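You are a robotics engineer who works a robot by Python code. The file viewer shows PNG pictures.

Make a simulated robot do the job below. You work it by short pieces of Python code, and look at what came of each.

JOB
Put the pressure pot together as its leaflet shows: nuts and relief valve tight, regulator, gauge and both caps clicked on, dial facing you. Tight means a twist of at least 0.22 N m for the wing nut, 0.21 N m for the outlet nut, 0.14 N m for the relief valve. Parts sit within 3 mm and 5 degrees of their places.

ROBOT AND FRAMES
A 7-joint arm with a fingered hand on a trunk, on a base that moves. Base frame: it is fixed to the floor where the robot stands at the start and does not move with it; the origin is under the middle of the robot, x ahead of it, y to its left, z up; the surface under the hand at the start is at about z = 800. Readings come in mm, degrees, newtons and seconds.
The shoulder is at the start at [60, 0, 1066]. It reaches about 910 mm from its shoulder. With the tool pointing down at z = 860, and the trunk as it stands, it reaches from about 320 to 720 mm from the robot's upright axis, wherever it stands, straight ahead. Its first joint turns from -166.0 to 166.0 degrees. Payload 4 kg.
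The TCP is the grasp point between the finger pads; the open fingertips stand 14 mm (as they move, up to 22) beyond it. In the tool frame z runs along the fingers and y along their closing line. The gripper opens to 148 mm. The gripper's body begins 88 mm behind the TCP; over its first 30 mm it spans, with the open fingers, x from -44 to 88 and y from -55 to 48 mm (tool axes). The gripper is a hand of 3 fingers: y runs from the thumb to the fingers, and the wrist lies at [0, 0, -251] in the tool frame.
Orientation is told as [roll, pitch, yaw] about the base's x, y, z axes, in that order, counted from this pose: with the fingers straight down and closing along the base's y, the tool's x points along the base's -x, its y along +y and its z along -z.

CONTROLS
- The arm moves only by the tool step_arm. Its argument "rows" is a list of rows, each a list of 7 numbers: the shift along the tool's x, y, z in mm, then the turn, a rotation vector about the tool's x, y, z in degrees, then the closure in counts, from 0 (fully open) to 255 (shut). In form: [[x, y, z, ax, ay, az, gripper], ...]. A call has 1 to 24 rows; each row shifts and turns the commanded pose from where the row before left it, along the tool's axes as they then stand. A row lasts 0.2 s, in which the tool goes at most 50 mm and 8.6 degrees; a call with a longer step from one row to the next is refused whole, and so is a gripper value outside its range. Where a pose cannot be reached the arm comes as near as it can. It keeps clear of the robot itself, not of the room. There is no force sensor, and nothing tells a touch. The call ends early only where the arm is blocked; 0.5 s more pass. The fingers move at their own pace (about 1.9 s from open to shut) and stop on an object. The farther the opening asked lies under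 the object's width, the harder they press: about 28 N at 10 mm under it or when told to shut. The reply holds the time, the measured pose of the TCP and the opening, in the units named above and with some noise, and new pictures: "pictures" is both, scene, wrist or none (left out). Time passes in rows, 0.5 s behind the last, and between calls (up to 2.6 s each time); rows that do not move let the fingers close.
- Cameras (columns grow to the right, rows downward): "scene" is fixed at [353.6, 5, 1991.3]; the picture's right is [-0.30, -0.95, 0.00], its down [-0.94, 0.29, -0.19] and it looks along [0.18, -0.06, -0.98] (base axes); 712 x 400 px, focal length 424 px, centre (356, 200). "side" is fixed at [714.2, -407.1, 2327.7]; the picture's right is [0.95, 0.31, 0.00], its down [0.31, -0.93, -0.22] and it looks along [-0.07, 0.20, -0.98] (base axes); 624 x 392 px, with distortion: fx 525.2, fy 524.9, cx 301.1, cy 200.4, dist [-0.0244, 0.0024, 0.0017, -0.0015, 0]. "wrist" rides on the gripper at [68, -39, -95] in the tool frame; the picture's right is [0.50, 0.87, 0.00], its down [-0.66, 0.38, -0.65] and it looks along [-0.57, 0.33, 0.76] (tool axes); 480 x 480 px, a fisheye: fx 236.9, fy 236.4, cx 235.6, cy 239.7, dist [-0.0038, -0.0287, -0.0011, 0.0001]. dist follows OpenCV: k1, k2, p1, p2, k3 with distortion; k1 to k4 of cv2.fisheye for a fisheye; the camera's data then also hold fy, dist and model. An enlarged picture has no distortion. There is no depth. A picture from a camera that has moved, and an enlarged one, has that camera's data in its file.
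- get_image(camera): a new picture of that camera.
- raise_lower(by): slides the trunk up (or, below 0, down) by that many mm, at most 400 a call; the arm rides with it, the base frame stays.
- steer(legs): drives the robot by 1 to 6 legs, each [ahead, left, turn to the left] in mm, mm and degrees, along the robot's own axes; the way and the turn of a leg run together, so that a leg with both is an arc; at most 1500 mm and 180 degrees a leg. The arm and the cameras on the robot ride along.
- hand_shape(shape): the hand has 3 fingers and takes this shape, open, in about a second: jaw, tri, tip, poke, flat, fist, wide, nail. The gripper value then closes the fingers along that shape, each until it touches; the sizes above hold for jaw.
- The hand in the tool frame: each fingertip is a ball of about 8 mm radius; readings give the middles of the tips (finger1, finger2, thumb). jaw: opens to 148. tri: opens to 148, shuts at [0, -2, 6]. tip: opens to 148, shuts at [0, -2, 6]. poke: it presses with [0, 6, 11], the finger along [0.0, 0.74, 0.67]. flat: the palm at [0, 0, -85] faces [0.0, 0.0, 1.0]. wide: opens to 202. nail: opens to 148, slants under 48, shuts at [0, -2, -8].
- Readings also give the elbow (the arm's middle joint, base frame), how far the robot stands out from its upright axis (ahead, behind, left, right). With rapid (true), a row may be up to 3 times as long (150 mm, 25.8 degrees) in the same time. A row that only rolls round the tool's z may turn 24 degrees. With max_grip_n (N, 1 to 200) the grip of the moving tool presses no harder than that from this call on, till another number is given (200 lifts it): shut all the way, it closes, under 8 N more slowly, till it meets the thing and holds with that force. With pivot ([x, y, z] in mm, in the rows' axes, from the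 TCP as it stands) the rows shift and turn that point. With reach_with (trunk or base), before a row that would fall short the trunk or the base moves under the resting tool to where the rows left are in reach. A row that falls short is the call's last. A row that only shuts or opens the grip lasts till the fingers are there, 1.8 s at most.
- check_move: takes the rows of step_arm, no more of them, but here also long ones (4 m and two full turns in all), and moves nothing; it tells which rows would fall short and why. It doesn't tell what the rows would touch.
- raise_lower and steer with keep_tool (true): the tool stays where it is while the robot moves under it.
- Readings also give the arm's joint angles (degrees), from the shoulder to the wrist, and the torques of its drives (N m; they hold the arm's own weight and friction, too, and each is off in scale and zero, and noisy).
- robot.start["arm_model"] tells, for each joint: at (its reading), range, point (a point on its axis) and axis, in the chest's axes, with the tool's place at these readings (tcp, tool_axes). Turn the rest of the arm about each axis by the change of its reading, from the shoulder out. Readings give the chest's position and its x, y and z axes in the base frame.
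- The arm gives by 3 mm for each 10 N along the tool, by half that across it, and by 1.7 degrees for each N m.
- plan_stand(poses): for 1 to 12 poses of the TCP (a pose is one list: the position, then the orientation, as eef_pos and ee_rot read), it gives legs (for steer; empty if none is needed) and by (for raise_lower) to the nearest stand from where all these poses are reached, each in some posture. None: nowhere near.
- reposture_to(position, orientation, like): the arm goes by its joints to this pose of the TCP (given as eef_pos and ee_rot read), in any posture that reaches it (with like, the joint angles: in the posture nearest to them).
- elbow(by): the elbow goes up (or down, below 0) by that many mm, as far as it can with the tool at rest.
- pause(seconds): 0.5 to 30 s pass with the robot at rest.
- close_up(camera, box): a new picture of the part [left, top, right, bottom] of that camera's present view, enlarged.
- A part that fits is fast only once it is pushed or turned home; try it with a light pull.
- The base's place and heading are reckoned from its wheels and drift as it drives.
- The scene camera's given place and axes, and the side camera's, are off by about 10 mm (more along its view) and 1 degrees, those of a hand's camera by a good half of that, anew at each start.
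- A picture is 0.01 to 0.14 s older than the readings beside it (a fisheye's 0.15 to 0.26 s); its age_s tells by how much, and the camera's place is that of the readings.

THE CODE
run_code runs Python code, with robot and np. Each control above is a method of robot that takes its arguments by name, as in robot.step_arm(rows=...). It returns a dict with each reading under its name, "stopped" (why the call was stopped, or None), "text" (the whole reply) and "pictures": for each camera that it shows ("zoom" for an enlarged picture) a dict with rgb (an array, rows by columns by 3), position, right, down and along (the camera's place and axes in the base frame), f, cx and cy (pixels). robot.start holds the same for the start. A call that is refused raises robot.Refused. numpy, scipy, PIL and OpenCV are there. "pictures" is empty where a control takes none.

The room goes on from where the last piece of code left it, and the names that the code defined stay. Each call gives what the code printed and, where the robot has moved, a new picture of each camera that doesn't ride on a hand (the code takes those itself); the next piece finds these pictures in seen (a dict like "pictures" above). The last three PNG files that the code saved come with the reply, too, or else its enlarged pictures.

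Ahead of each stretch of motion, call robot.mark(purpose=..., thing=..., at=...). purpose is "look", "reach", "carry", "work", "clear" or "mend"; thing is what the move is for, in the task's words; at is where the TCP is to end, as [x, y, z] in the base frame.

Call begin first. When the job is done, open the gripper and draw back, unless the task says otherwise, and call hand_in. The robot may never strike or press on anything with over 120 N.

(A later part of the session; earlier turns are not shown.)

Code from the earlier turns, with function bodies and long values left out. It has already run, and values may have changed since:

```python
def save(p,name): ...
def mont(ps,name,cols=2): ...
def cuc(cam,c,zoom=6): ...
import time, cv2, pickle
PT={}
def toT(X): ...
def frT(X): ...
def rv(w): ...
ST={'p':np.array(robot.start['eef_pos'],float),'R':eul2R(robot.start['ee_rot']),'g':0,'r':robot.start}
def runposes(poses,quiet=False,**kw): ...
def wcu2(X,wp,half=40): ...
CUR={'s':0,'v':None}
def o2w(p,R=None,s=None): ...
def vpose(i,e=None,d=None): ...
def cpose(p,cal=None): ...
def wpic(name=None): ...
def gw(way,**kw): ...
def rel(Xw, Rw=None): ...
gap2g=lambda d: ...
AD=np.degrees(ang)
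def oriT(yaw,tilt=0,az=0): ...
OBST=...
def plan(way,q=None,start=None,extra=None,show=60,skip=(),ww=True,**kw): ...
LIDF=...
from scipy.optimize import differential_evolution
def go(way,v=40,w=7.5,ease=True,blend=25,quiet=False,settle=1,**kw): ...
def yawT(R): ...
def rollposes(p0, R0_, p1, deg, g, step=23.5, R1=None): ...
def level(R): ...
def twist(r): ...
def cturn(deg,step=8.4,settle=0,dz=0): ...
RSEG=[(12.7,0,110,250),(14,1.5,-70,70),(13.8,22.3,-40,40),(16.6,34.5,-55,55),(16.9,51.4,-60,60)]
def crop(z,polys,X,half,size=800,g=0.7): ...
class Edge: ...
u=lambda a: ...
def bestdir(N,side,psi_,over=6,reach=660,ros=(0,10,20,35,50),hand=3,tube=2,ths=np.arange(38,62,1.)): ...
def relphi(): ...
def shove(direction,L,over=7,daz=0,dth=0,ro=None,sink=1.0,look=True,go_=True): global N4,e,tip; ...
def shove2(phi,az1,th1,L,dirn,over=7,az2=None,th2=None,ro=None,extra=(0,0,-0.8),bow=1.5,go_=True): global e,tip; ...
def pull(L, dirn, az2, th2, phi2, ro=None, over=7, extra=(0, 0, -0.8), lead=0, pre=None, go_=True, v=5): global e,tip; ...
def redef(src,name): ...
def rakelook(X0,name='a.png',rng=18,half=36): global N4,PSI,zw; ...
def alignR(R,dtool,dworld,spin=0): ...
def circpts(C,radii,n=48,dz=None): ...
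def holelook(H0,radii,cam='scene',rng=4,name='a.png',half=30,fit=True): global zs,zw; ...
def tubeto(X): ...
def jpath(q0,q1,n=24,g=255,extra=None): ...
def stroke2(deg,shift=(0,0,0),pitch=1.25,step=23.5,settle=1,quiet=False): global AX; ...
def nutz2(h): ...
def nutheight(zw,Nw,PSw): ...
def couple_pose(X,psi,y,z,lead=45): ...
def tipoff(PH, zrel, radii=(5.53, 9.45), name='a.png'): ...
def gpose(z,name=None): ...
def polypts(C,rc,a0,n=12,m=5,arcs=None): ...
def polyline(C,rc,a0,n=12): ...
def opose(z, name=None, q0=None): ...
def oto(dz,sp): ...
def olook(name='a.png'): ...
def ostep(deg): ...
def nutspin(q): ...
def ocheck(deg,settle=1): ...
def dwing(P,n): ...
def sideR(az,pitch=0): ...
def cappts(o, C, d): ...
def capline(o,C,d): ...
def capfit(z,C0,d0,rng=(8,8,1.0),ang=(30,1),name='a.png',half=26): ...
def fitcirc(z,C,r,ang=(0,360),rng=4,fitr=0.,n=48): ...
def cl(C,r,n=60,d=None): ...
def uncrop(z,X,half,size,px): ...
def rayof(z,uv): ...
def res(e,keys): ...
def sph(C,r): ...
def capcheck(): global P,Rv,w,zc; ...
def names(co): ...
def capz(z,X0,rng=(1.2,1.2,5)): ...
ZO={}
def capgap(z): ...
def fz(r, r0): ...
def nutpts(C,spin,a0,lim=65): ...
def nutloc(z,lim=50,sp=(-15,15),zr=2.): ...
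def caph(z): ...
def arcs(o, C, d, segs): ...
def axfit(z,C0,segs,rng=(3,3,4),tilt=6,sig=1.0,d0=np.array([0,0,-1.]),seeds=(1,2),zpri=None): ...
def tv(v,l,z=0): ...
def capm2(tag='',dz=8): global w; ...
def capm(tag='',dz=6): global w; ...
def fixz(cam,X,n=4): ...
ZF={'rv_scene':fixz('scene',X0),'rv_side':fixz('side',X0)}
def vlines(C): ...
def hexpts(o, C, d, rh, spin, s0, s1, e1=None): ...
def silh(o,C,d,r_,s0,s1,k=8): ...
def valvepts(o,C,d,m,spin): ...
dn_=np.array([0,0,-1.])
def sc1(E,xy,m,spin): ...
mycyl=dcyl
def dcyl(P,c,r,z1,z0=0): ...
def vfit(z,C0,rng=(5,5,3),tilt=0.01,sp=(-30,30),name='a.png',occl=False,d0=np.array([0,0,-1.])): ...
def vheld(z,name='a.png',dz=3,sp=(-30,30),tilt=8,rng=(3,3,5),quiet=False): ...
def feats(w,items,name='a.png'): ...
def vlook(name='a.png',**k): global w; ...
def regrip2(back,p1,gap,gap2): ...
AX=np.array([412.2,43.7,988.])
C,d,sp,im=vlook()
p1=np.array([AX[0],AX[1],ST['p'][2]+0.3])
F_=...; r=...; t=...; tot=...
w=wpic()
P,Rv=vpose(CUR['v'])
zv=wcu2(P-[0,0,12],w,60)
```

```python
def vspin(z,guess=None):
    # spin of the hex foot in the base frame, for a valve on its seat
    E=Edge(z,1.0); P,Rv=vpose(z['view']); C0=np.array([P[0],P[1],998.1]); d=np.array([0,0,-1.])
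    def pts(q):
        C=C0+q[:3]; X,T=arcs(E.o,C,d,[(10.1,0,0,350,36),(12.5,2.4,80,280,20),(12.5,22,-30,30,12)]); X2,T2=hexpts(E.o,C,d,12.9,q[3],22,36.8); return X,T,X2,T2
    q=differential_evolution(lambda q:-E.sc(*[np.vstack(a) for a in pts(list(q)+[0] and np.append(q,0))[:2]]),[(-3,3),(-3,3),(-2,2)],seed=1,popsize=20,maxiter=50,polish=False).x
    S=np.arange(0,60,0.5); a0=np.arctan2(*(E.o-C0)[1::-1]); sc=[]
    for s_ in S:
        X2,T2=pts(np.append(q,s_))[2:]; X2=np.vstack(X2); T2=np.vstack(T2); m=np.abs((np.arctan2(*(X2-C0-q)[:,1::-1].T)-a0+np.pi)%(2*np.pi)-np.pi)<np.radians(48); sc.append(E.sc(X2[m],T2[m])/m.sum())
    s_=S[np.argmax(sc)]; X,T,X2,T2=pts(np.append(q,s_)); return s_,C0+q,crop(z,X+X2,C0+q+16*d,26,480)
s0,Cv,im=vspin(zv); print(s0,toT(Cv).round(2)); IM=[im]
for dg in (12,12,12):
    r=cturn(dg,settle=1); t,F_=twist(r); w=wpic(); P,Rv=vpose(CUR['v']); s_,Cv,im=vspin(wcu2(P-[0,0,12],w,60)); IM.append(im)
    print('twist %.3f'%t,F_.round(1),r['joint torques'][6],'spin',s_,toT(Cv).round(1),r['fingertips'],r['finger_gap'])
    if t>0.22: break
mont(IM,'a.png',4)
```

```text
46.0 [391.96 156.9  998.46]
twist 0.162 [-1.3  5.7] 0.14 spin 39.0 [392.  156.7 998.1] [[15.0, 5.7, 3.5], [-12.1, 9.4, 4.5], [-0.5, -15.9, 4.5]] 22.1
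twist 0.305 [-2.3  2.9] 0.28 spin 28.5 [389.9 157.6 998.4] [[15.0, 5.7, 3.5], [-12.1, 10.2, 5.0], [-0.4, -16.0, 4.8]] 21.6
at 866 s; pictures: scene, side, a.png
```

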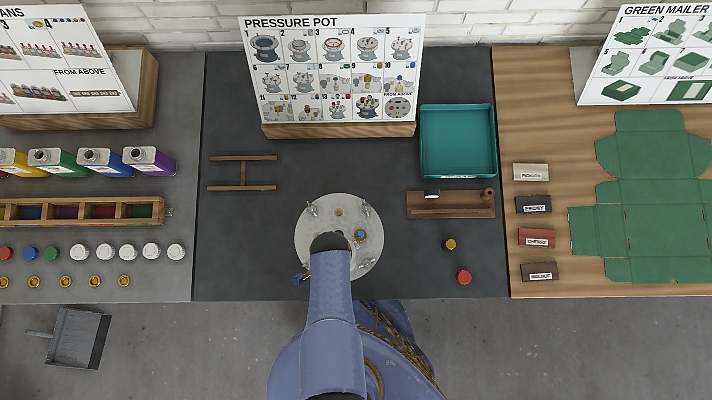

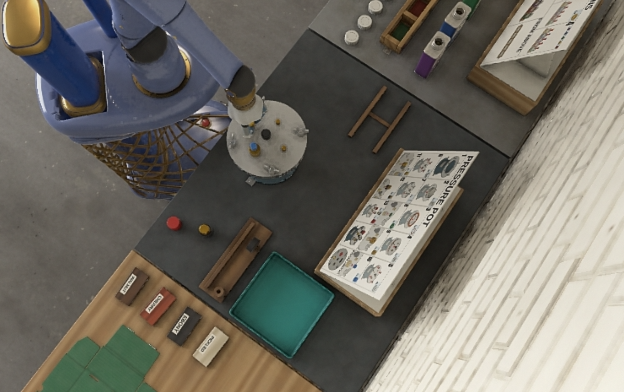

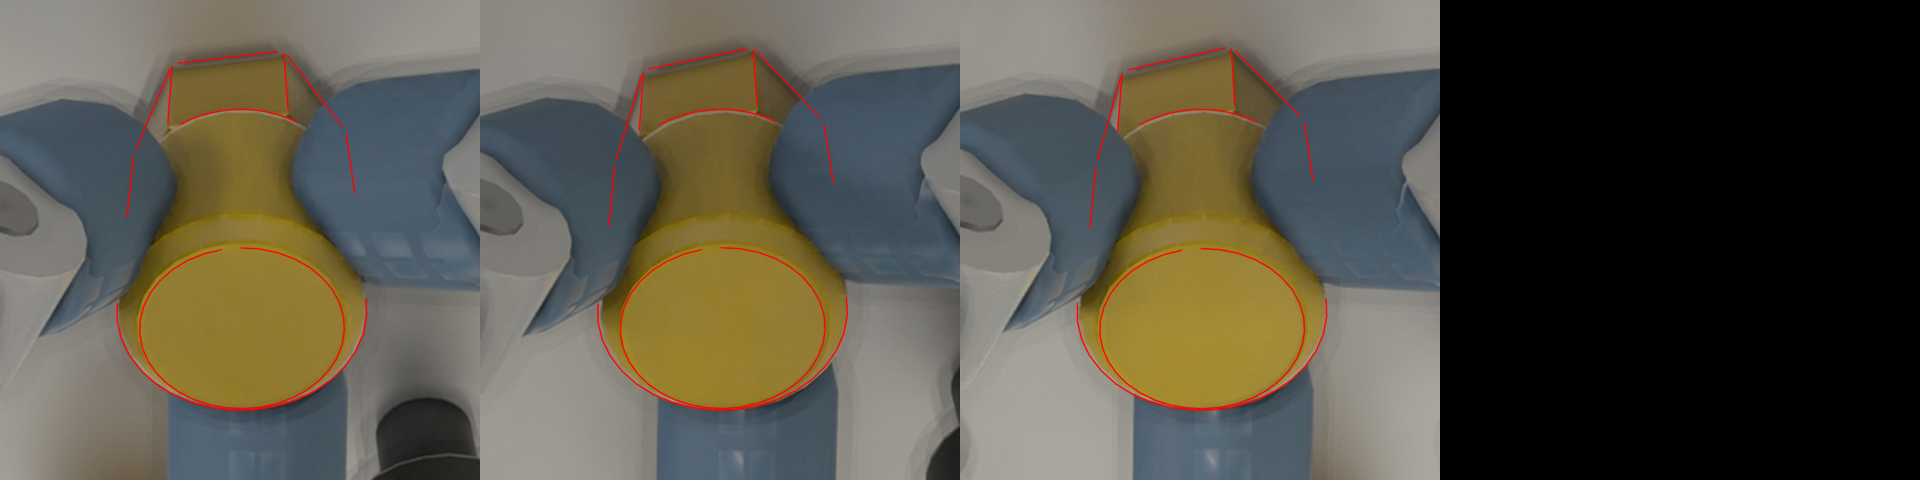

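```python
print(RSEG)
ims=[]
for c in ((275,107),(308,106),(340,106),(372,106),(400,106),(385,78)):
    zz=cuc('scene',c,zoom=14); ims.append(cv2.resize(np.asarray(zz['rgb']).astype(np.uint8),None,fx=0.9,fy=0.9,interpolation=cv2.INTER_AREA))
mont(ims,'a.png',3)
```

```text
[(12.7, 0, 110, 250), (14, 1.5, -70, 70), (13.8, 22.3, -40, 40), (16.6, 34.5, -55, 55), (16.9, 51.4, -60, 60)]
at 866 s; pictures: a.png
```

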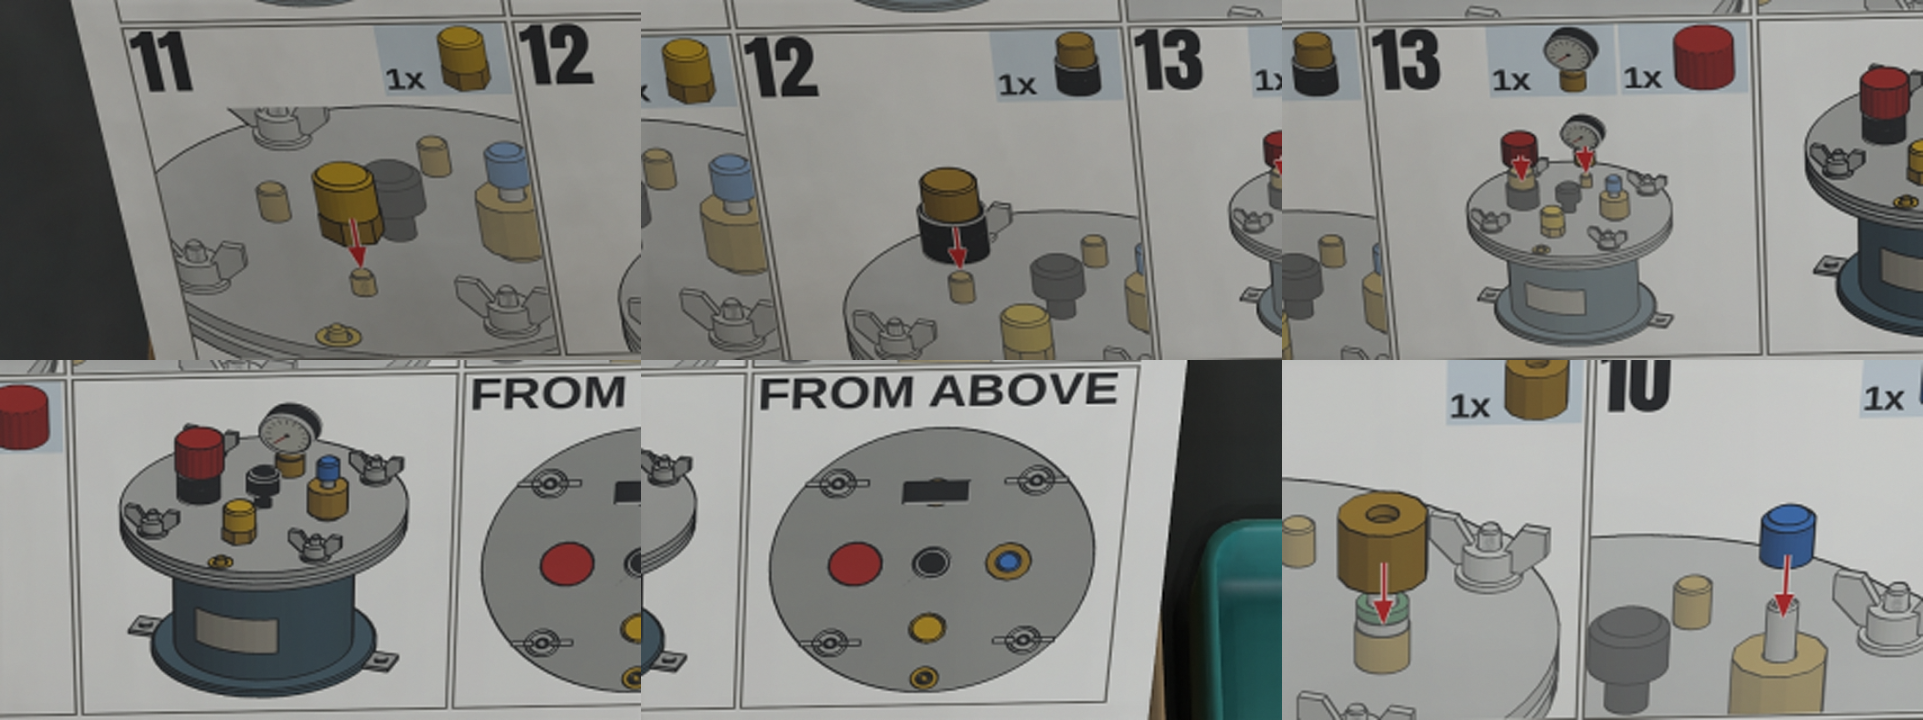

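```python
def regpts(o,C,d,m,held=False):
    rb,ch,hb,rk,H=m
    segs=[(rb-ch,0,0,350,30),(rb,ch,80,280,20),(rb,ch,-40,40,10),(rk,H,-70,70,22)]+([(rk,hb,-25,25,8)] if held else [(rk,hb,-100,100,24),(rb,hb,-70,70,14)])
    X,T=arcs(o,C,d,segs); X3,T3=silh(o,C,d,rk,hb+(18 if held else 2),H-1)
    if not held: X4,T4=silh(o,C,d,rb,ch+1,hb-6,6); X3+=X4; T3+=T4
    return X+X3,T+T3
ZF['reg_scene']=fixz('scene',PT['reg']); ZF['reg_side']=fixz('side',PT['reg'])
ZZ=[ZO['reg'],ZO['reg2'],ZF['reg_scene'],ZF['reg_side']]; EE=[Edge(zz,1.2) for zz in ZZ]; B0=frT([433.5,-136.5,798.2])
def sc1(E,xy,m):
    X,T=regpts(E.o,B0+[xy[0],xy[1],m[4]],dn_,m); X=np.vstack(X); return E.sc(X,np.vstack(T))/len(X)
m=np.array([14,1.5,22,16.7,51.5]); XY=[None]*4
for it in range(2):
    for i,E in enumerate(EE): XY[i]=differential_evolution(lambda q:-sc1(E,q,m),[(-5,5)]*2,seed=1,popsize=20,maxiter=40,tol=1e-3,polish=False).x
    s=differential_evolution(lambda q:-sum(sc1(E,XY[i]+q[5+2*i:7+2*i],q[:5]) for i,E in enumerate(EE)),[(13.3,14.7),(1,2.5),(19,25),(16,17.5),(49,54)]+[(-.6,.6)]*8,seed=1,popsize=8,maxiter=60,tol=1e-3,polish=False,x0=list(m)+[0]*8); m=s.x[:5]; XY=[XY[i]+s.x[5+2*i:7+2*i] for i in range(4)]
    print(m.round(2),[toT(B0+[*xy,0])[:2].round(1) for xy in XY],-s.fun)
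mont([crop(zz,regpts(E.o,B0+[*xy,m[4]],dn_,m)[0],B0+[0,0,26],40,700) for zz,E,xy in zip(ZZ,EE,XY)],'a.png',2)
RM=m.copy()
```

```text
[13.91  1.26 21.46 16.74 52.11] [array([ 431.5, -139.2]), array([ 431.1, -137. ]), array([ 433.7, -138.2]), array([ 433.2, -138.4])] 13.352251911324592
[13.91  1.26 21.46 16.74 52.11] [array([ 431.5, -139.2]), array([ 431.1, -137. ]), array([ 433.7, -138.2]), array([ 433.2, -138.4])] 13.358694988329342
at 866 s; pictures: a.png
```

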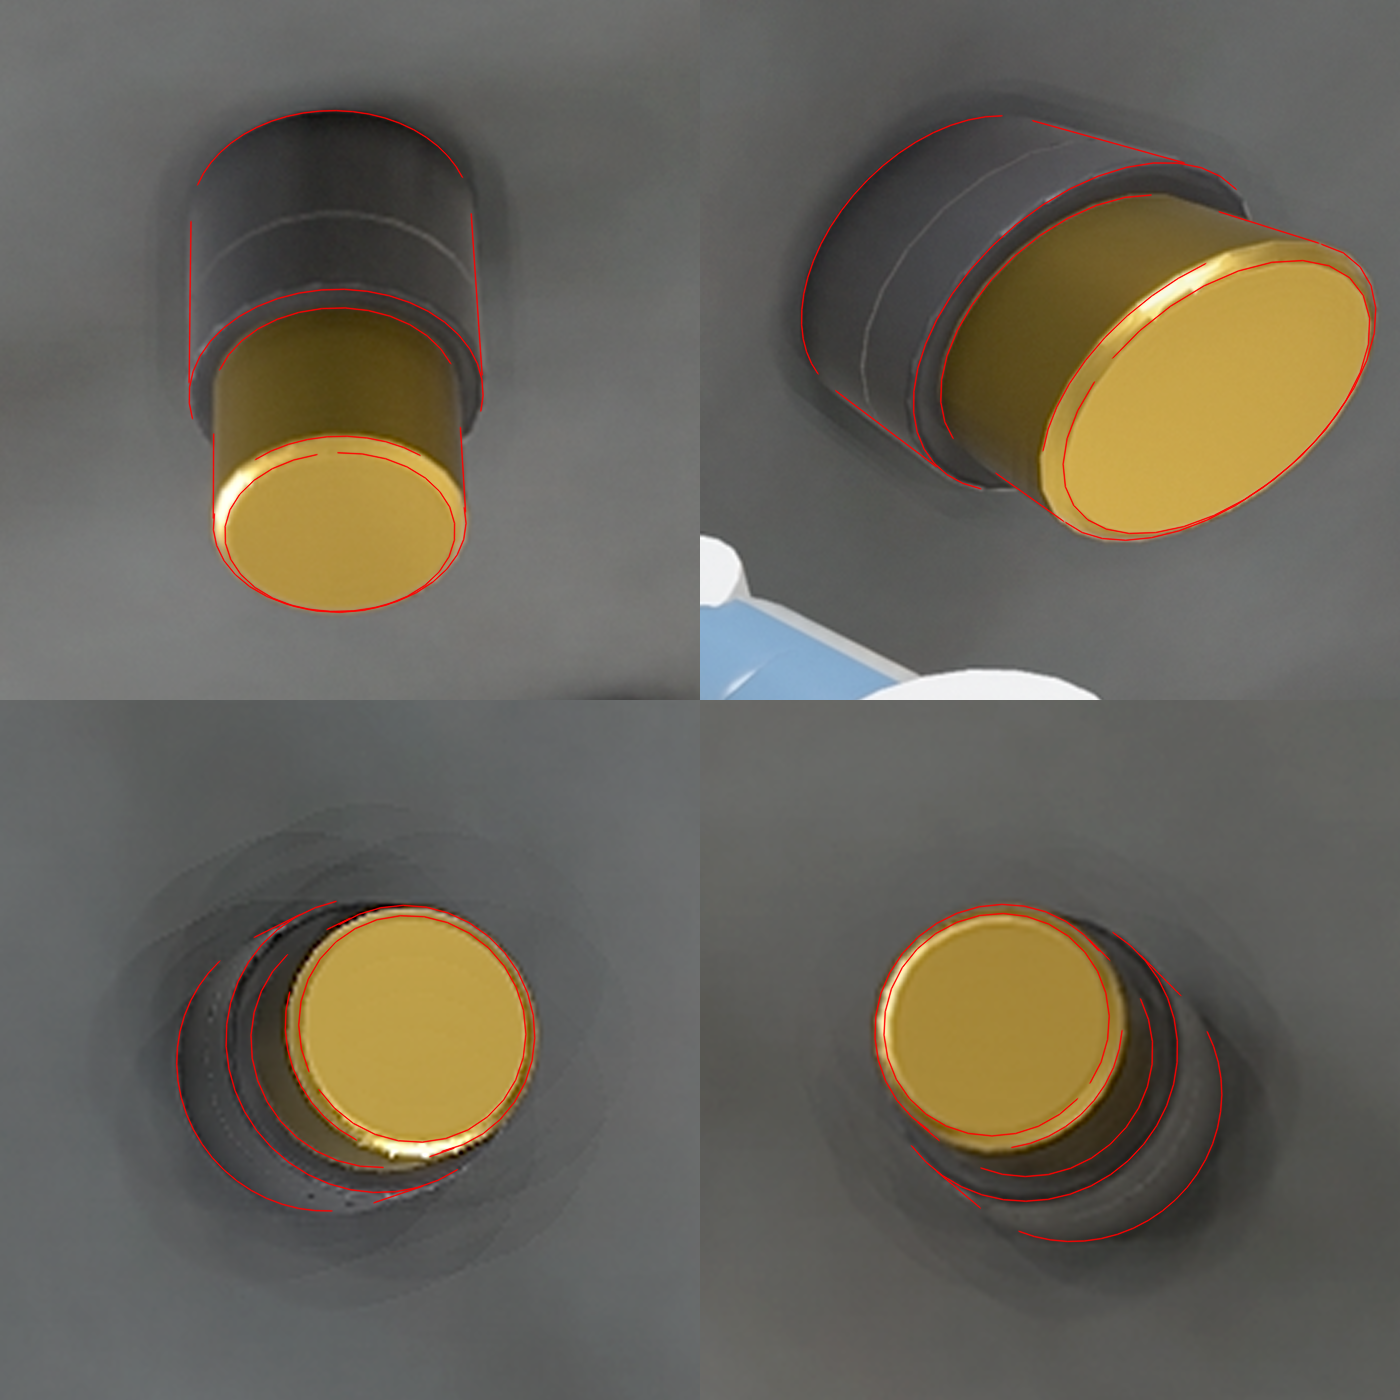

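```python
RM=np.array([13.95,1.35,21.7,16.8,52.0]); PT['reg']=frT([433.2,-138.0,850.2])
OBST['valve']=mycyl((391.5,156.8),12.9,961,998.5)
Pc,Rc_=o2w(ST['p'],ST['R']); print(yawT(Rc_))
RG=oriT(285)
way=[(Pc+[0,0,32],oriT(274),gap2g(36),16),(frT([395,95,1062]),oriT(277),gap2g(50),40),(frT([420,-60,1035]),oriT(281),gap2g(58),45),(PT['reg']+[0,0,75],RG,gap2g(58),45),(PT['reg']+[0,0,28],RG,gap2g(58),25)]
ps,Q=plan(way,start=(ST['p'],ST['R'],gap2g(33)),show=50); print(gw(way+[(PT['reg']+[0,0,-8],RG,gap2g(55),25)],check=True))
```

```text
-88.49974270627997
rows 14 q end [ 77.  40. -10. 110.  12.  31. -65.] qmin [ 53.  -1. -11. 110.  -2.  31. -65.] qmax [ 77.  40.  13. 137.  12.  50.   3.] {'pot': (21.5, 'f2tip', 0), 'studs': (36.2, 'f1link', 0), 'reg': (22.1, 'f1tip', 13), 'tube': (21.5, 'f2link', 0), 'wings': (21.4, 'f1tip', 0), 'on': (25.5, 'f2link', 0), 'cap': (15.1, 'f2link', 0), 'rc': (47.8, 'thtip', 13), 'knob': (24.8, 'f2link', 0), 'valve': (1.9, 'f2tip', 0)}
every row is in reach
fingertips at the last pose, as now bent (base frame): [[374.0, -238.0, 839.0], [378.0, -265.0, 838.0], [352.0, -252.0, 838.0]]
at 866 s; pictures: scene, side
```

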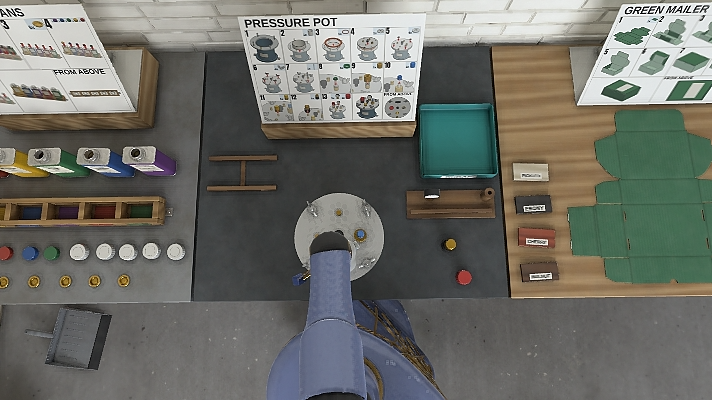

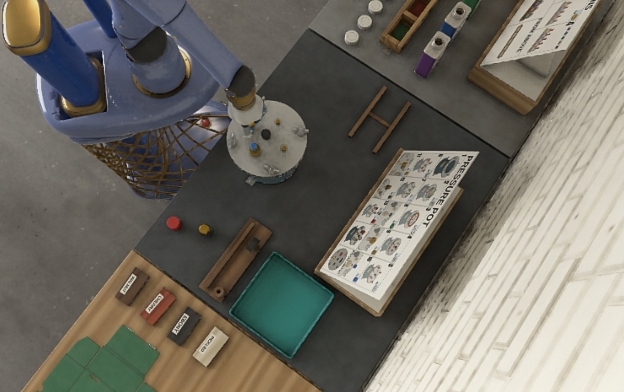

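```python
robot.mark(purpose='clear',thing='relief valve',at=[float(x) for x in Pc+[0,0,32]])
r=runposes([(ST['p'].copy(),ST['R'].copy(),gap2g(36))],max_grip_n=200)
w=wpic(); P,Rv=vpose(CUR['v']); s_,Cv,imv=vspin(wcu2(P-[0,0,12],w,60)); print('valve spin after letting go',s_,toT(Cv).round(1))
way[0]=(Pc+[0,0,34],oriT(274),gap2g(38),14)
robot.mark(purpose='reach',thing='regulator',at=[float(x) for x in PT['reg']+[0,0,-7.5]])
r=gw(way,settle=2)
w=wpic('w.png'); P,Rv=vpose(CUR['v'])
def rfit(z,C0,rng=(5,5,3),tilt=0.01,held=False,name='a.png'):
    E=Edge(z,1.0)
    def geo(q): return C0+q[:3],rv([q[3],q[4],0])@np.array([0,0,-1.])
    def sc(q):
        X,T=regpts(E.o,*geo(q),RM,held); X=np.vstack(X); return -E.sc(X,np.vstack(T))/len(X)
    s=min((differential_evolution(sc,[(-x,x) for x in rng]+[(-tilt,tilt)]*2,seed=k,popsize=20,maxiter=80,tol=2e-4,polish=False) for k in (1,2)),key=lambda s:s.fun); C,d=geo(s.x); P,Rv=vpose(z['view'])
    im=crop(z,regpts(E.o,C,d,RM,held)[0],C+22*d,36,700)
    if name: mont([im],name,1)
    print('reg top',toT(C).round(2),'foot',toT(C+52*d).round(2),'tilt',np.degrees(toT(d))[:2].round(1),'in tool',(Rv.T@(C-P)).round(2),(Rv.T@d).round(3),round(-s.fun,2)); return C,d,im
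C,d,im=rfit(wcu2(PT['reg']-[0,0,22],w,55),PT['reg'],name=None); mont([im,imv],'a.png')
```

```text
t 868.6 pos [412.4, 43.5, 994.5] rot [0.2, -0.3, -104.7] err [ 0.2  -0.2   0.11] [-0.34 -0.12 -0.18] gap 36.2 q [54.2, 6.2, 13.4, 137.6, -2.7, 36.3, 4.6] tau [0.29, -6.62, 0.13, -5.31, 0.06, 0.05, -0.02] chest [73.6, 81.2, 1153.4]  
valve spin after letting go 31.5 [391.7 158.2 997.2]
t 871.8 pos [367.3, -255.8, 878.5] rot [0.0, 0.0, -91.5] err [-1.24 -2.99  0.3 ] [0.   0.   0.02] gap 56.0 q [85.8, 39.4, 1.0, 110.4, -1.2, 30.3, -54.0] tau [0.12, -13.2, -0.03, -4.45, 0.01, -0.05, 0.03] chest [73.4, 81.2, 1153.5]  
reg top [ 433.4  -141.2   849.79] foot [ 433.4  -141.19  797.79] tilt [-0.  0.] in tool [-0.12  0.53 28.71] [ 0. -0.  1.] 3.22
at 872 s; pictures: scene, side, w.png, a.png
```

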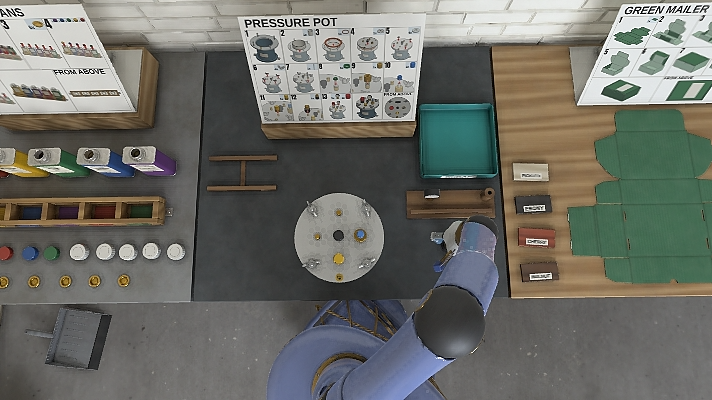

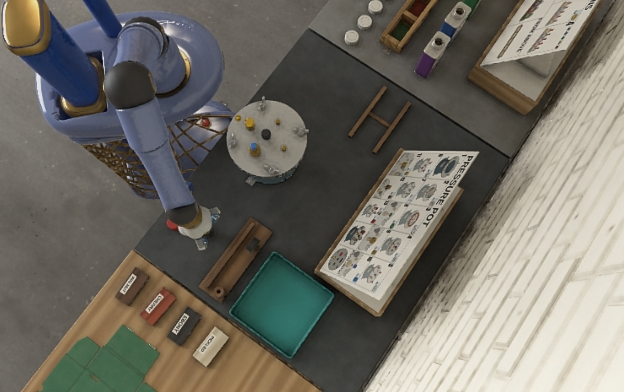

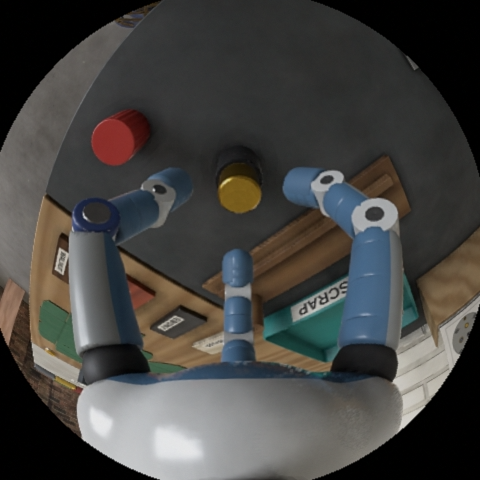

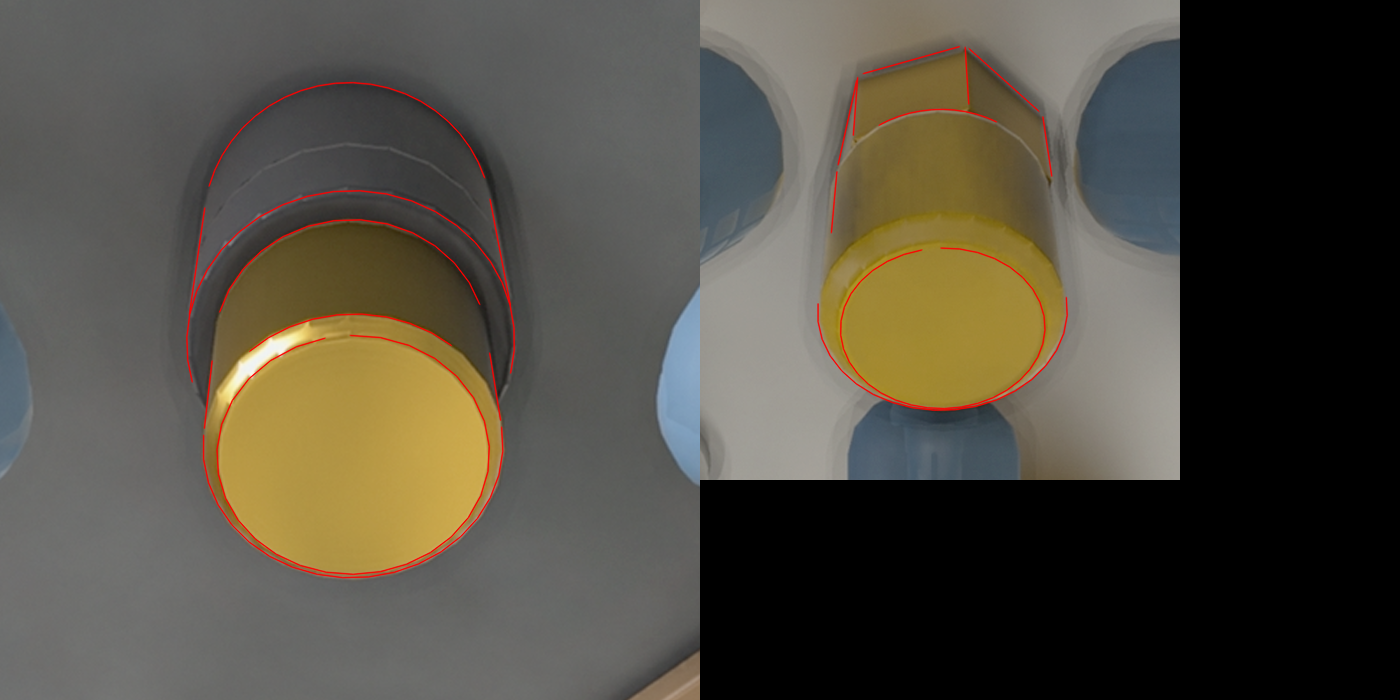

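```python
ZO['rc3']=wcu2(PT['rc']-[0,0,15],w,50)
pv=rel(C+[0,0,-7.5]); R=ST['R'].copy()
r=go([(pv+[0,0,12],R,gap2g(46),13),(pv,R,gap2g(39),7)],settle=1)
r=runposes([(pv,R,255)]*1,max_grip_n=14); print(r['fingertips'])
robot.mark(purpose='carry',thing='regulator',at=[float(PT['R'][0]),float(PT['R'][1]),1006.])
r=runposes([(pv+[0,0,k],R,255) for k in (5,15,30,45,55,55,55)],max_grip_n=14); print(r['fingertips'])
w=wpic(); P,Rv=vpose(CUR['v']); C,d,im=rfit(wcu2(P-[0,0,14],w,66),P+[0,0,7.5],rng=(3,3,4),tilt=8,held=True)
```

```text
t 873.3 pos [367.7, -254.1, 842.7] rot [0.0, 0.0, -91.5] err [-1.36 -1.16  0.71] [0.   0.   0.02] gap 39.4 q [85.5, 44.4, 0.8, 109.6, -1.3, 26.1, -53.8] tau [0.38, -13.48, 0.07, -3.98, 0.02, -0.06, -0.02] chest [73.4, 81.1, 1153.5]  
t 874.4 pos [367.7, -254.0, 842.5] rot [0.0, 0.0, -91.5] err [-1.36 -1.06  0.51] [0.   0.   0.02] gap 23.0 q [85.5, 44.4, 0.8, 109.6, -1.3, 26.0, -53.8] tau [0.34, -13.21, 0.01, -4.64, 0.01, -0.02, -0.03] chest [73.5, 81.1, 1153.4]  
[[15.6, 8.3, 6.0], [-16.9, 9.4, 5.6], [0.7, -19.5, 5.5]]
t 875.9 pos [367.8, -252.3, 899.0] rot [0.0, 0.0, -91.5] err [-1.26  0.64  2.01] [0.   0.   0.02] gap 23.5 q [85.5, 36.6, 1.0, 110.6, -1.1, 32.7, -53.9] tau [0.27, -12.63, -0.08, -5.29, 0.01, 0.13, -0.04] chest [73.4, 81.1, 1153.5]  
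[[16.2, 9.8, 7.1], [-15.4, 9.1, 6.5], [-0.3, -18.1, 4.9]]
reg top [ 432.98 -138.88  906.11] foot [ 431.86 -139.15  854.12] tilt [-1.2 -0.3] in tool [-1.28  0.31 -7.11] [ 0.   -0.02  1.  ] 3.32
at 876 s; pictures: scene, side, a.png
```

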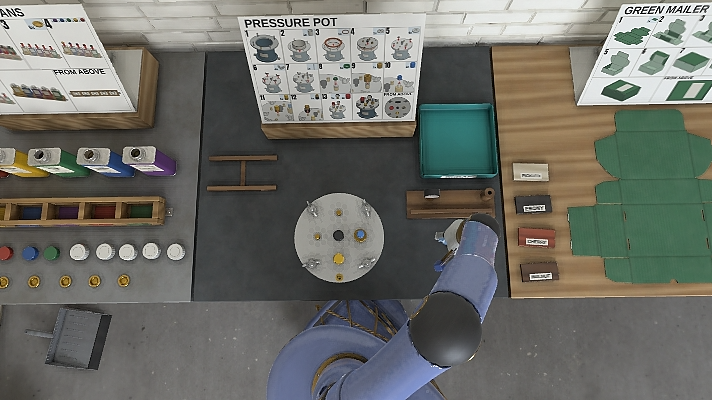

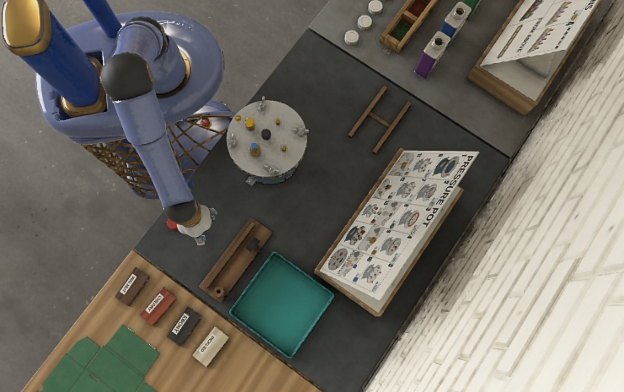

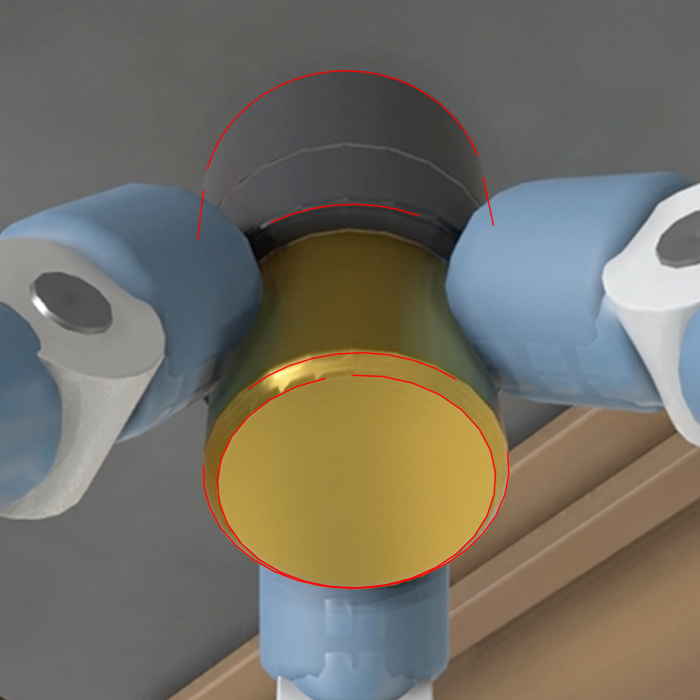

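```python
RTp=Rv.T@(C-P); RD=Rv.T@d; RF=RTp+52*RD
RRn=alignR(oriT(300),RD,dn_); Pn=PT['R']+[0,0,48]-RRn@RF
way=[(frT([432,-95,1010]),oriT(288),255,45),(frT([436,30,1092]),oriT(293),255,45),(frT([442,170,1094]),oriT(298),255,40),(Pn,RRn,255,20)]
ex=np.array([list(RTp+s*RD)+[17] for s in (20,37)])
OBST.pop('reg',None)
ps,Q=plan([(a,b,gap2g(24),c) for a,b,_,c in way],start=(ST['p'],ST['R'],gap2g(24)),extra=ex,show=50)
r=gw(way,settle=3,max_grip_n=14)
w=wpic('w.png'); P,Rv=vpose(CUR['v']); C,d,im=rfit(wcu2(P-[0,0,14],w,66),P+[0,0,7.5],rng=(3,3,4),tilt=8,held=True,name='b.png')
F=feats(w,[('R',PT['R'],5.0,0.15,12),('V',PT['V']+[0,0,23.8],10.1,0.15,18),('sBL',PT['sBL'],3.0,0.1,12),('sFL',PT['sFL'],3.0,0.1,12),('G',PT['G'],5.0,0.15,12),('Y',PT['Y'],9.55,0.1,14)])
```

```text
rows 13 q end [ 44.   5.  11. 121.  -1.  52. -18.] qmin [ 44.   2.  -0. 112.  -1.  35. -54.] qmax [ 84.  34.  11. 121.   0.  57. -18.] {'pot': (41.6, 'held', 11), 'tube': (29.4, 'held', 8), 'cap': (22.7, 'held', 8), 'knob': (39.9, 'held', 11)}
t 879.2 pos [479.7, 76.0, 1072.2] rot [1.3, 0.0, -76.8] err [ 0.21 -1.07  0.52] [ 0.04 -0.03 -0.28] gap 23.6 q [52.8, 5.5, 19.7, 121.2, -2.0, 52.4, -16.8] tau [0.7, -7.76, 0.09, -6.76, 0.15, -0.07, -0.06] chest [73.4, 81.3, 1153.5]  
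reg top [ 447.24  207.93 1079.34] foot [ 447.37  207.72 1027.34] tilt [ 0.1 -0.2] in tool [-1.27  0.55 -7.13] [-0.01 -0.02  1.  ] 3.73
R [0.6  0.23 0.  ] 5.04 130
V [ 0.18 -0.01  0.  ] 10.25 119
sBL [3.01 0.39 0.  ] 2.9 90
sFL [0.77 1.18 0.  ] 3.1 117
G [-1.83 -3.7   0.  ] 5.15 77
Y [ 0.55 -0.75  0.  ] 9.49 211
at 879 s; pictures: scene, side, w.png, b.png, a.png
```

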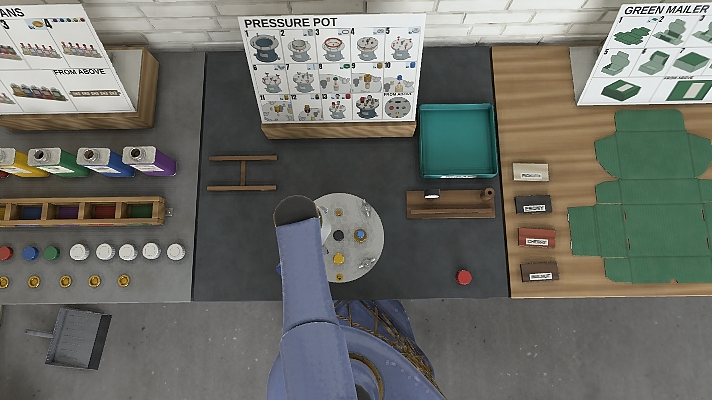

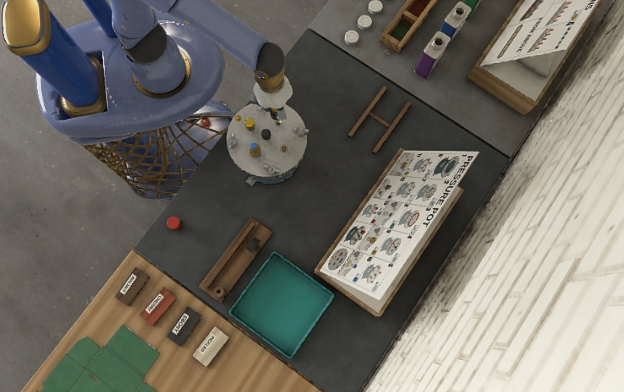

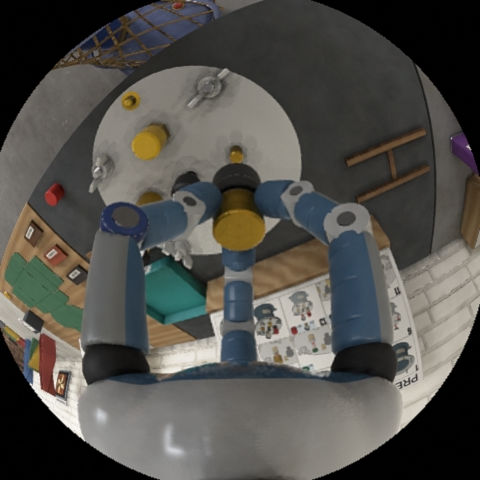

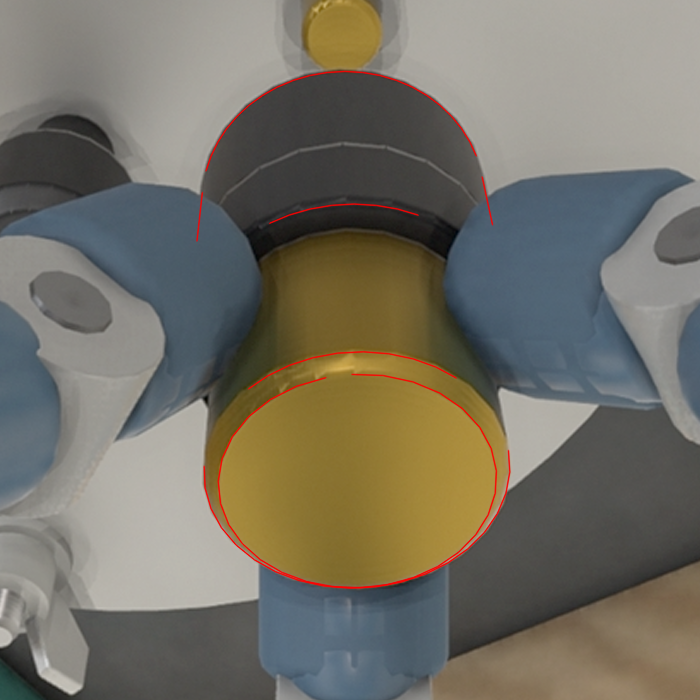

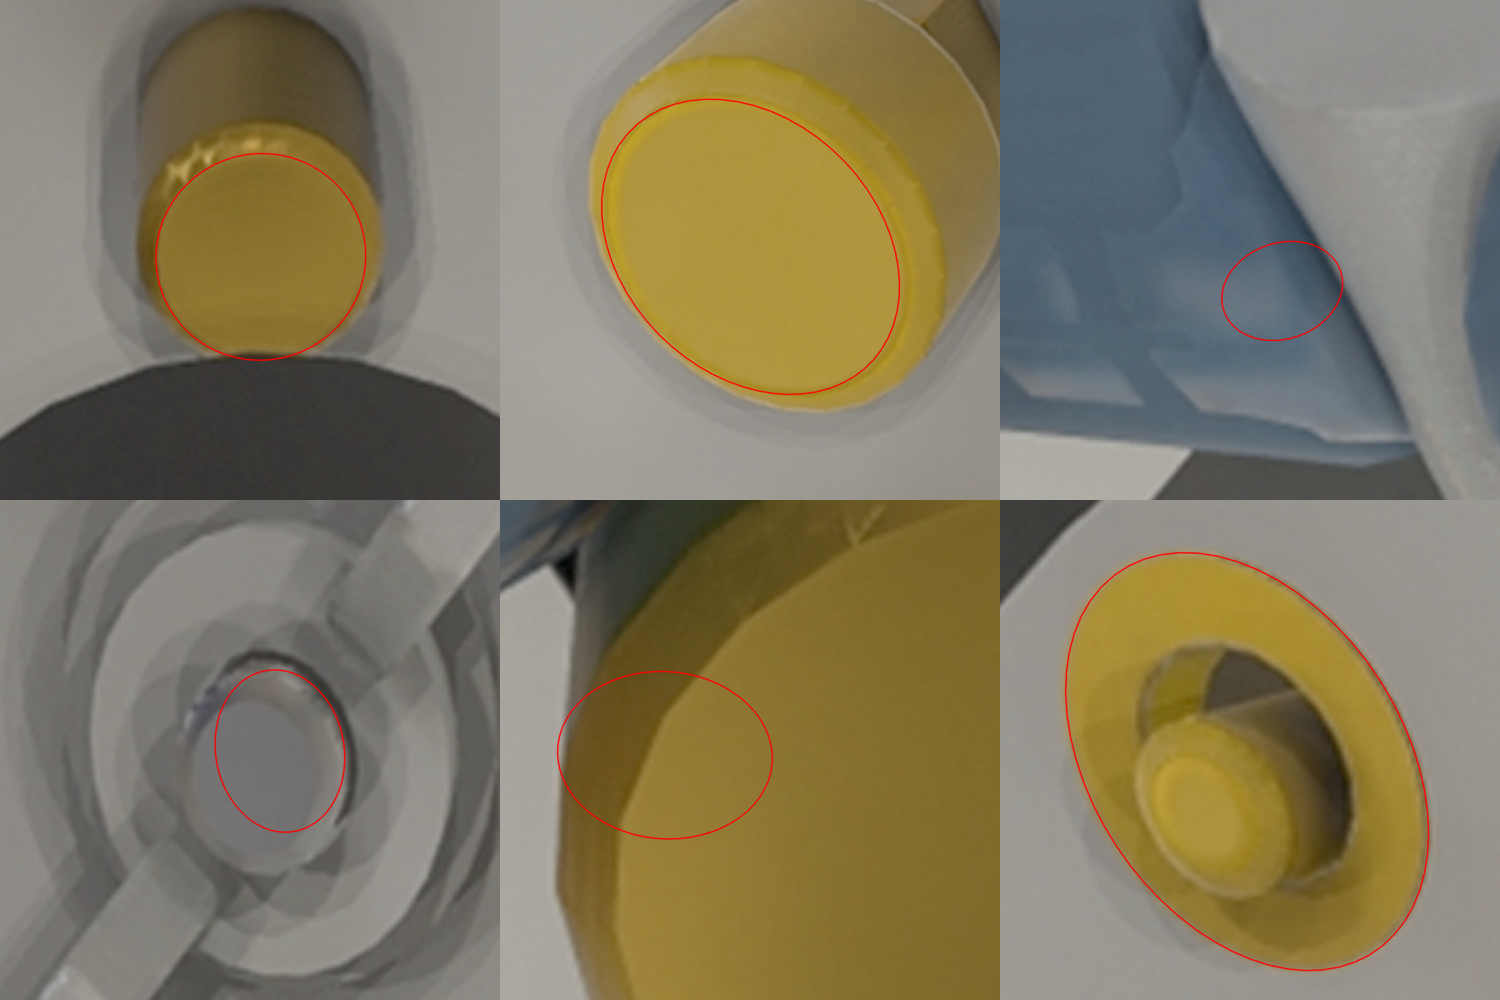

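```python
R=ST['R'].copy(); foot=C+52*d
pR=ST['p']+tv(0.0,1.15)+[0,0,978.8-foot[2]]
r=runposes([(pR+[0,0,k],R,255) for k in (42,30,18,8,3,3)],max_grip_n=14); r_a=r
r=runposes([(pR+[0,0,k],R,255) for k in (1,-1,-3,-6,-9,-9,-9)],max_grip_n=14); print(toT(fz(r,r_a)).round(1),r['fingertips'])
def rlook(name='a.png',dz=7.5):
    global w
    w=wpic(); P,Rv=vpose(CUR['v']); return rfit(wcu2(P-[0,0,14],w,66),P+[0,0,dz],rng=(3,3,5),tilt=6,held=True,name=name)
C,d,im=rlook()
```

```text
t 880.7 pos [480.0, 77.3, 1026.3] rot [1.1, -0.1, -76.8] err [ 0.19 -0.87  0.16] [-0.1   0.14 -0.28] gap 23.6 q [56.1, 10.7, 24.1, 124.9, -5.8, 44.2, -13.0] tau [0.19, -8.04, 0.48, -6.55, 0.05, 0.01, -0.02] chest [73.5, 81.3, 1153.4]  
t 882.2 pos [479.5, 77.6, 1015.1] rot [1.3, 0.0, -76.8] err [-0.31 -0.57  0.96] [ 0.04 -0.03 -0.28] gap 23.6 q [55.5, 12.2, 23.7, 125.6, -6.8, 42.2, -12.1] tau [0.55, -8.56, 0.7, -5.99, 0.12, -0.03, -0.03] chest [73.4, 81.3, 1153.4]  
[ 1.4  0.5 -1.6] [[16.0, 10.6, 5.8], [-15.4, 9.1, 6.5], [-0.3, -18.1, 4.9]]
reg top [ 446.84  209.37 1022.15] foot [446.52 209.23 970.15] tilt [-0.4 -0.2] in tool [-1.42  0.74 -7.04] [ 0.   -0.03  1.  ] 3.33
at 882 s; pictures: scene, side, a.png
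```

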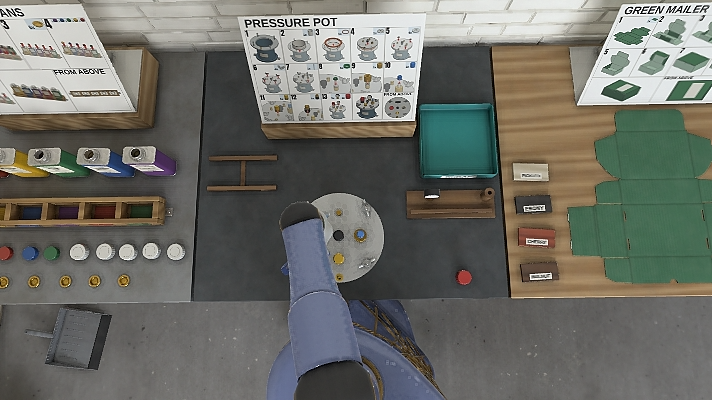

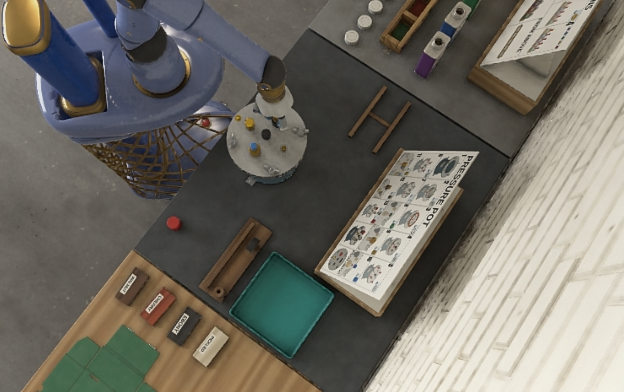

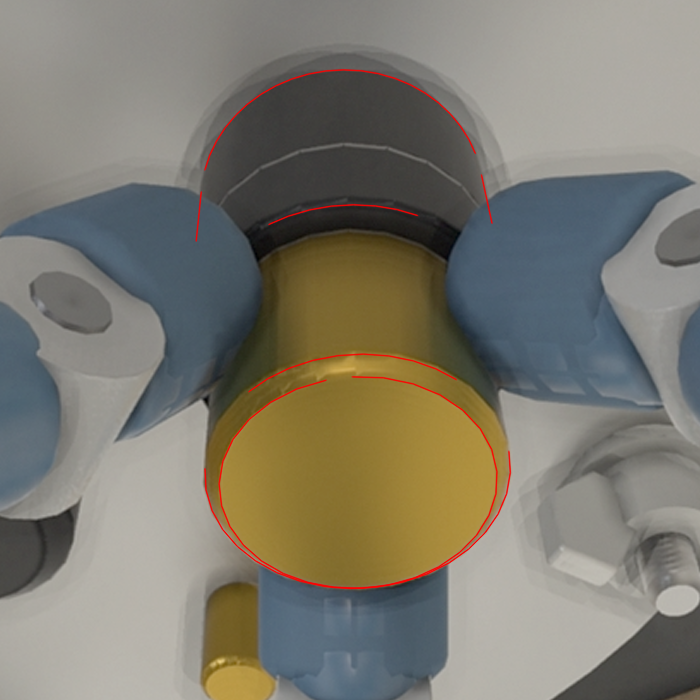

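```python
LC=LIDF['rim'][0]
def lidshift(w,azs,extra=(),show=None,rng=3.5):
    # where the lid seems to be in this picture: shift of its rim and rings (base frame)
    its=[]
    for a in azs:
        X=LC+110*frT([np.cos(np.radians(a)),np.sin(np.radians(a)),0]); zz=wcu2(X,w,40); t=np.radians(a-AD+np.linspace(-7,7,25)); its.append((zz,LC+110*np.stack([np.cos(t),np.sin(t),0*t],1),np.stack([-np.sin(t),np.cos(t),0*t],1)))
    for C,r_ in extra: zz=wcu2(C,w,40); its.append((zz,)+circpts(C,[r_],40))
    EE=[Edge(i[0],1.2) for i in its]
    s=min((differential_evolution(lambda q:-sum(E.sc(i[1]+q,i[2]) for E,i in zip(EE,its)),[(-rng,rng)]*3,seed=k,popsize=20,maxiter=60,tol=3e-4,polish=False) for k in (1,2)),key=lambda s:s.fun)
    if show: mont([crop(i[0],[i[1]+s.x],i[1].mean(0),16,450) for i in its],show,4)
    return s.x
def rmeas(tag='',show=None):
    C,d,im=rlook(name=None,dz=9); s=lidshift(w,(100,135,170,205),[(PT['Y'],9.55)],show=show); f=C+52*d-s; o=cpose(w)[0]-s
    dl=(f-PT['R'])[:2]; ua=(o-f)[:2]/np.linalg.norm((o-f)[:2]); sl_=(o[2]-f[2])/(np.linalg.norm((o-f)[:2])-16.8)
    print('  ',tag,'foot',(toT(f)-[*toT(PT['R'])[:2],961.3]).round(2),'on axis %.2f'%(f[2]-961.3-(dl@ua)*sl_),'lid shift',toT(s).round(2),'F',toT(fz(ST['r'],r_a)).round(1),ST['r']['fingertips']); return im
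r_a=ST['r']; IM=[rmeas('free',show='b.png')]
robot.mark(purpose='work',thing='regulator',at=[float(PT['R'][0]),float(PT['R'][1]),1005.])
r=runposes([(pR+[0,0,k],R,gap2g(18)) for k in (-11,-14,-16,-16,-16)],max_grip_n=200); IM.append(rmeas('-16'))
mont(IM,'a.png')
```

```text
reg top [ 446.8   209.37 1022.21] foot [446.56 209.31 970.21] tilt [-0.3 -0.1] in tool [-1.4  0.7 -7.1] [ 0.   -0.03  1.  ] 3.23
   free foot [-0.14  0.11  7.54] on axis 7.13 lid shift [0.16 0.42 1.38] F [0. 0. 0.] [[16.0, 10.6, 5.8], [-15.4, 9.1, 6.5], [-0.3, -18.1, 4.9]]
t 883.3 pos [479.9, 77.4, 1008.4] rot [1.3, 0.0, -76.8] err [ 0.09 -0.77  1.26] [ 0.04 -0.03 -0.28] gap 23.3 q [55.2, 13.1, 23.4, 126.0, -7.5, 41.0, -11.5] tau [0.35, -8.43, 0.78, -6.15, 0.07, -0.09, -0.02] chest [73.4, 81.2, 1153.4]  
reg top [ 447.19  209.13 1015.58] foot [446.9  209.22 963.58] tilt [-0.3  0.1] in tool [-1.52  0.58 -7.17] [ 0.   -0.03  1.  ] 3.18
   -16 foot [0.24 0.44 1.4 ] on axis 1.42 lid shift [0.12 0.01 0.88] F [-0.4 -0.4  0.5] [[15.4, 9.4, 5.7], [-15.4, 9.1, 6.5], [-0.3, -18.1, 4.9]]
at 883 s; pictures: scene, side, b.png, a.png
```

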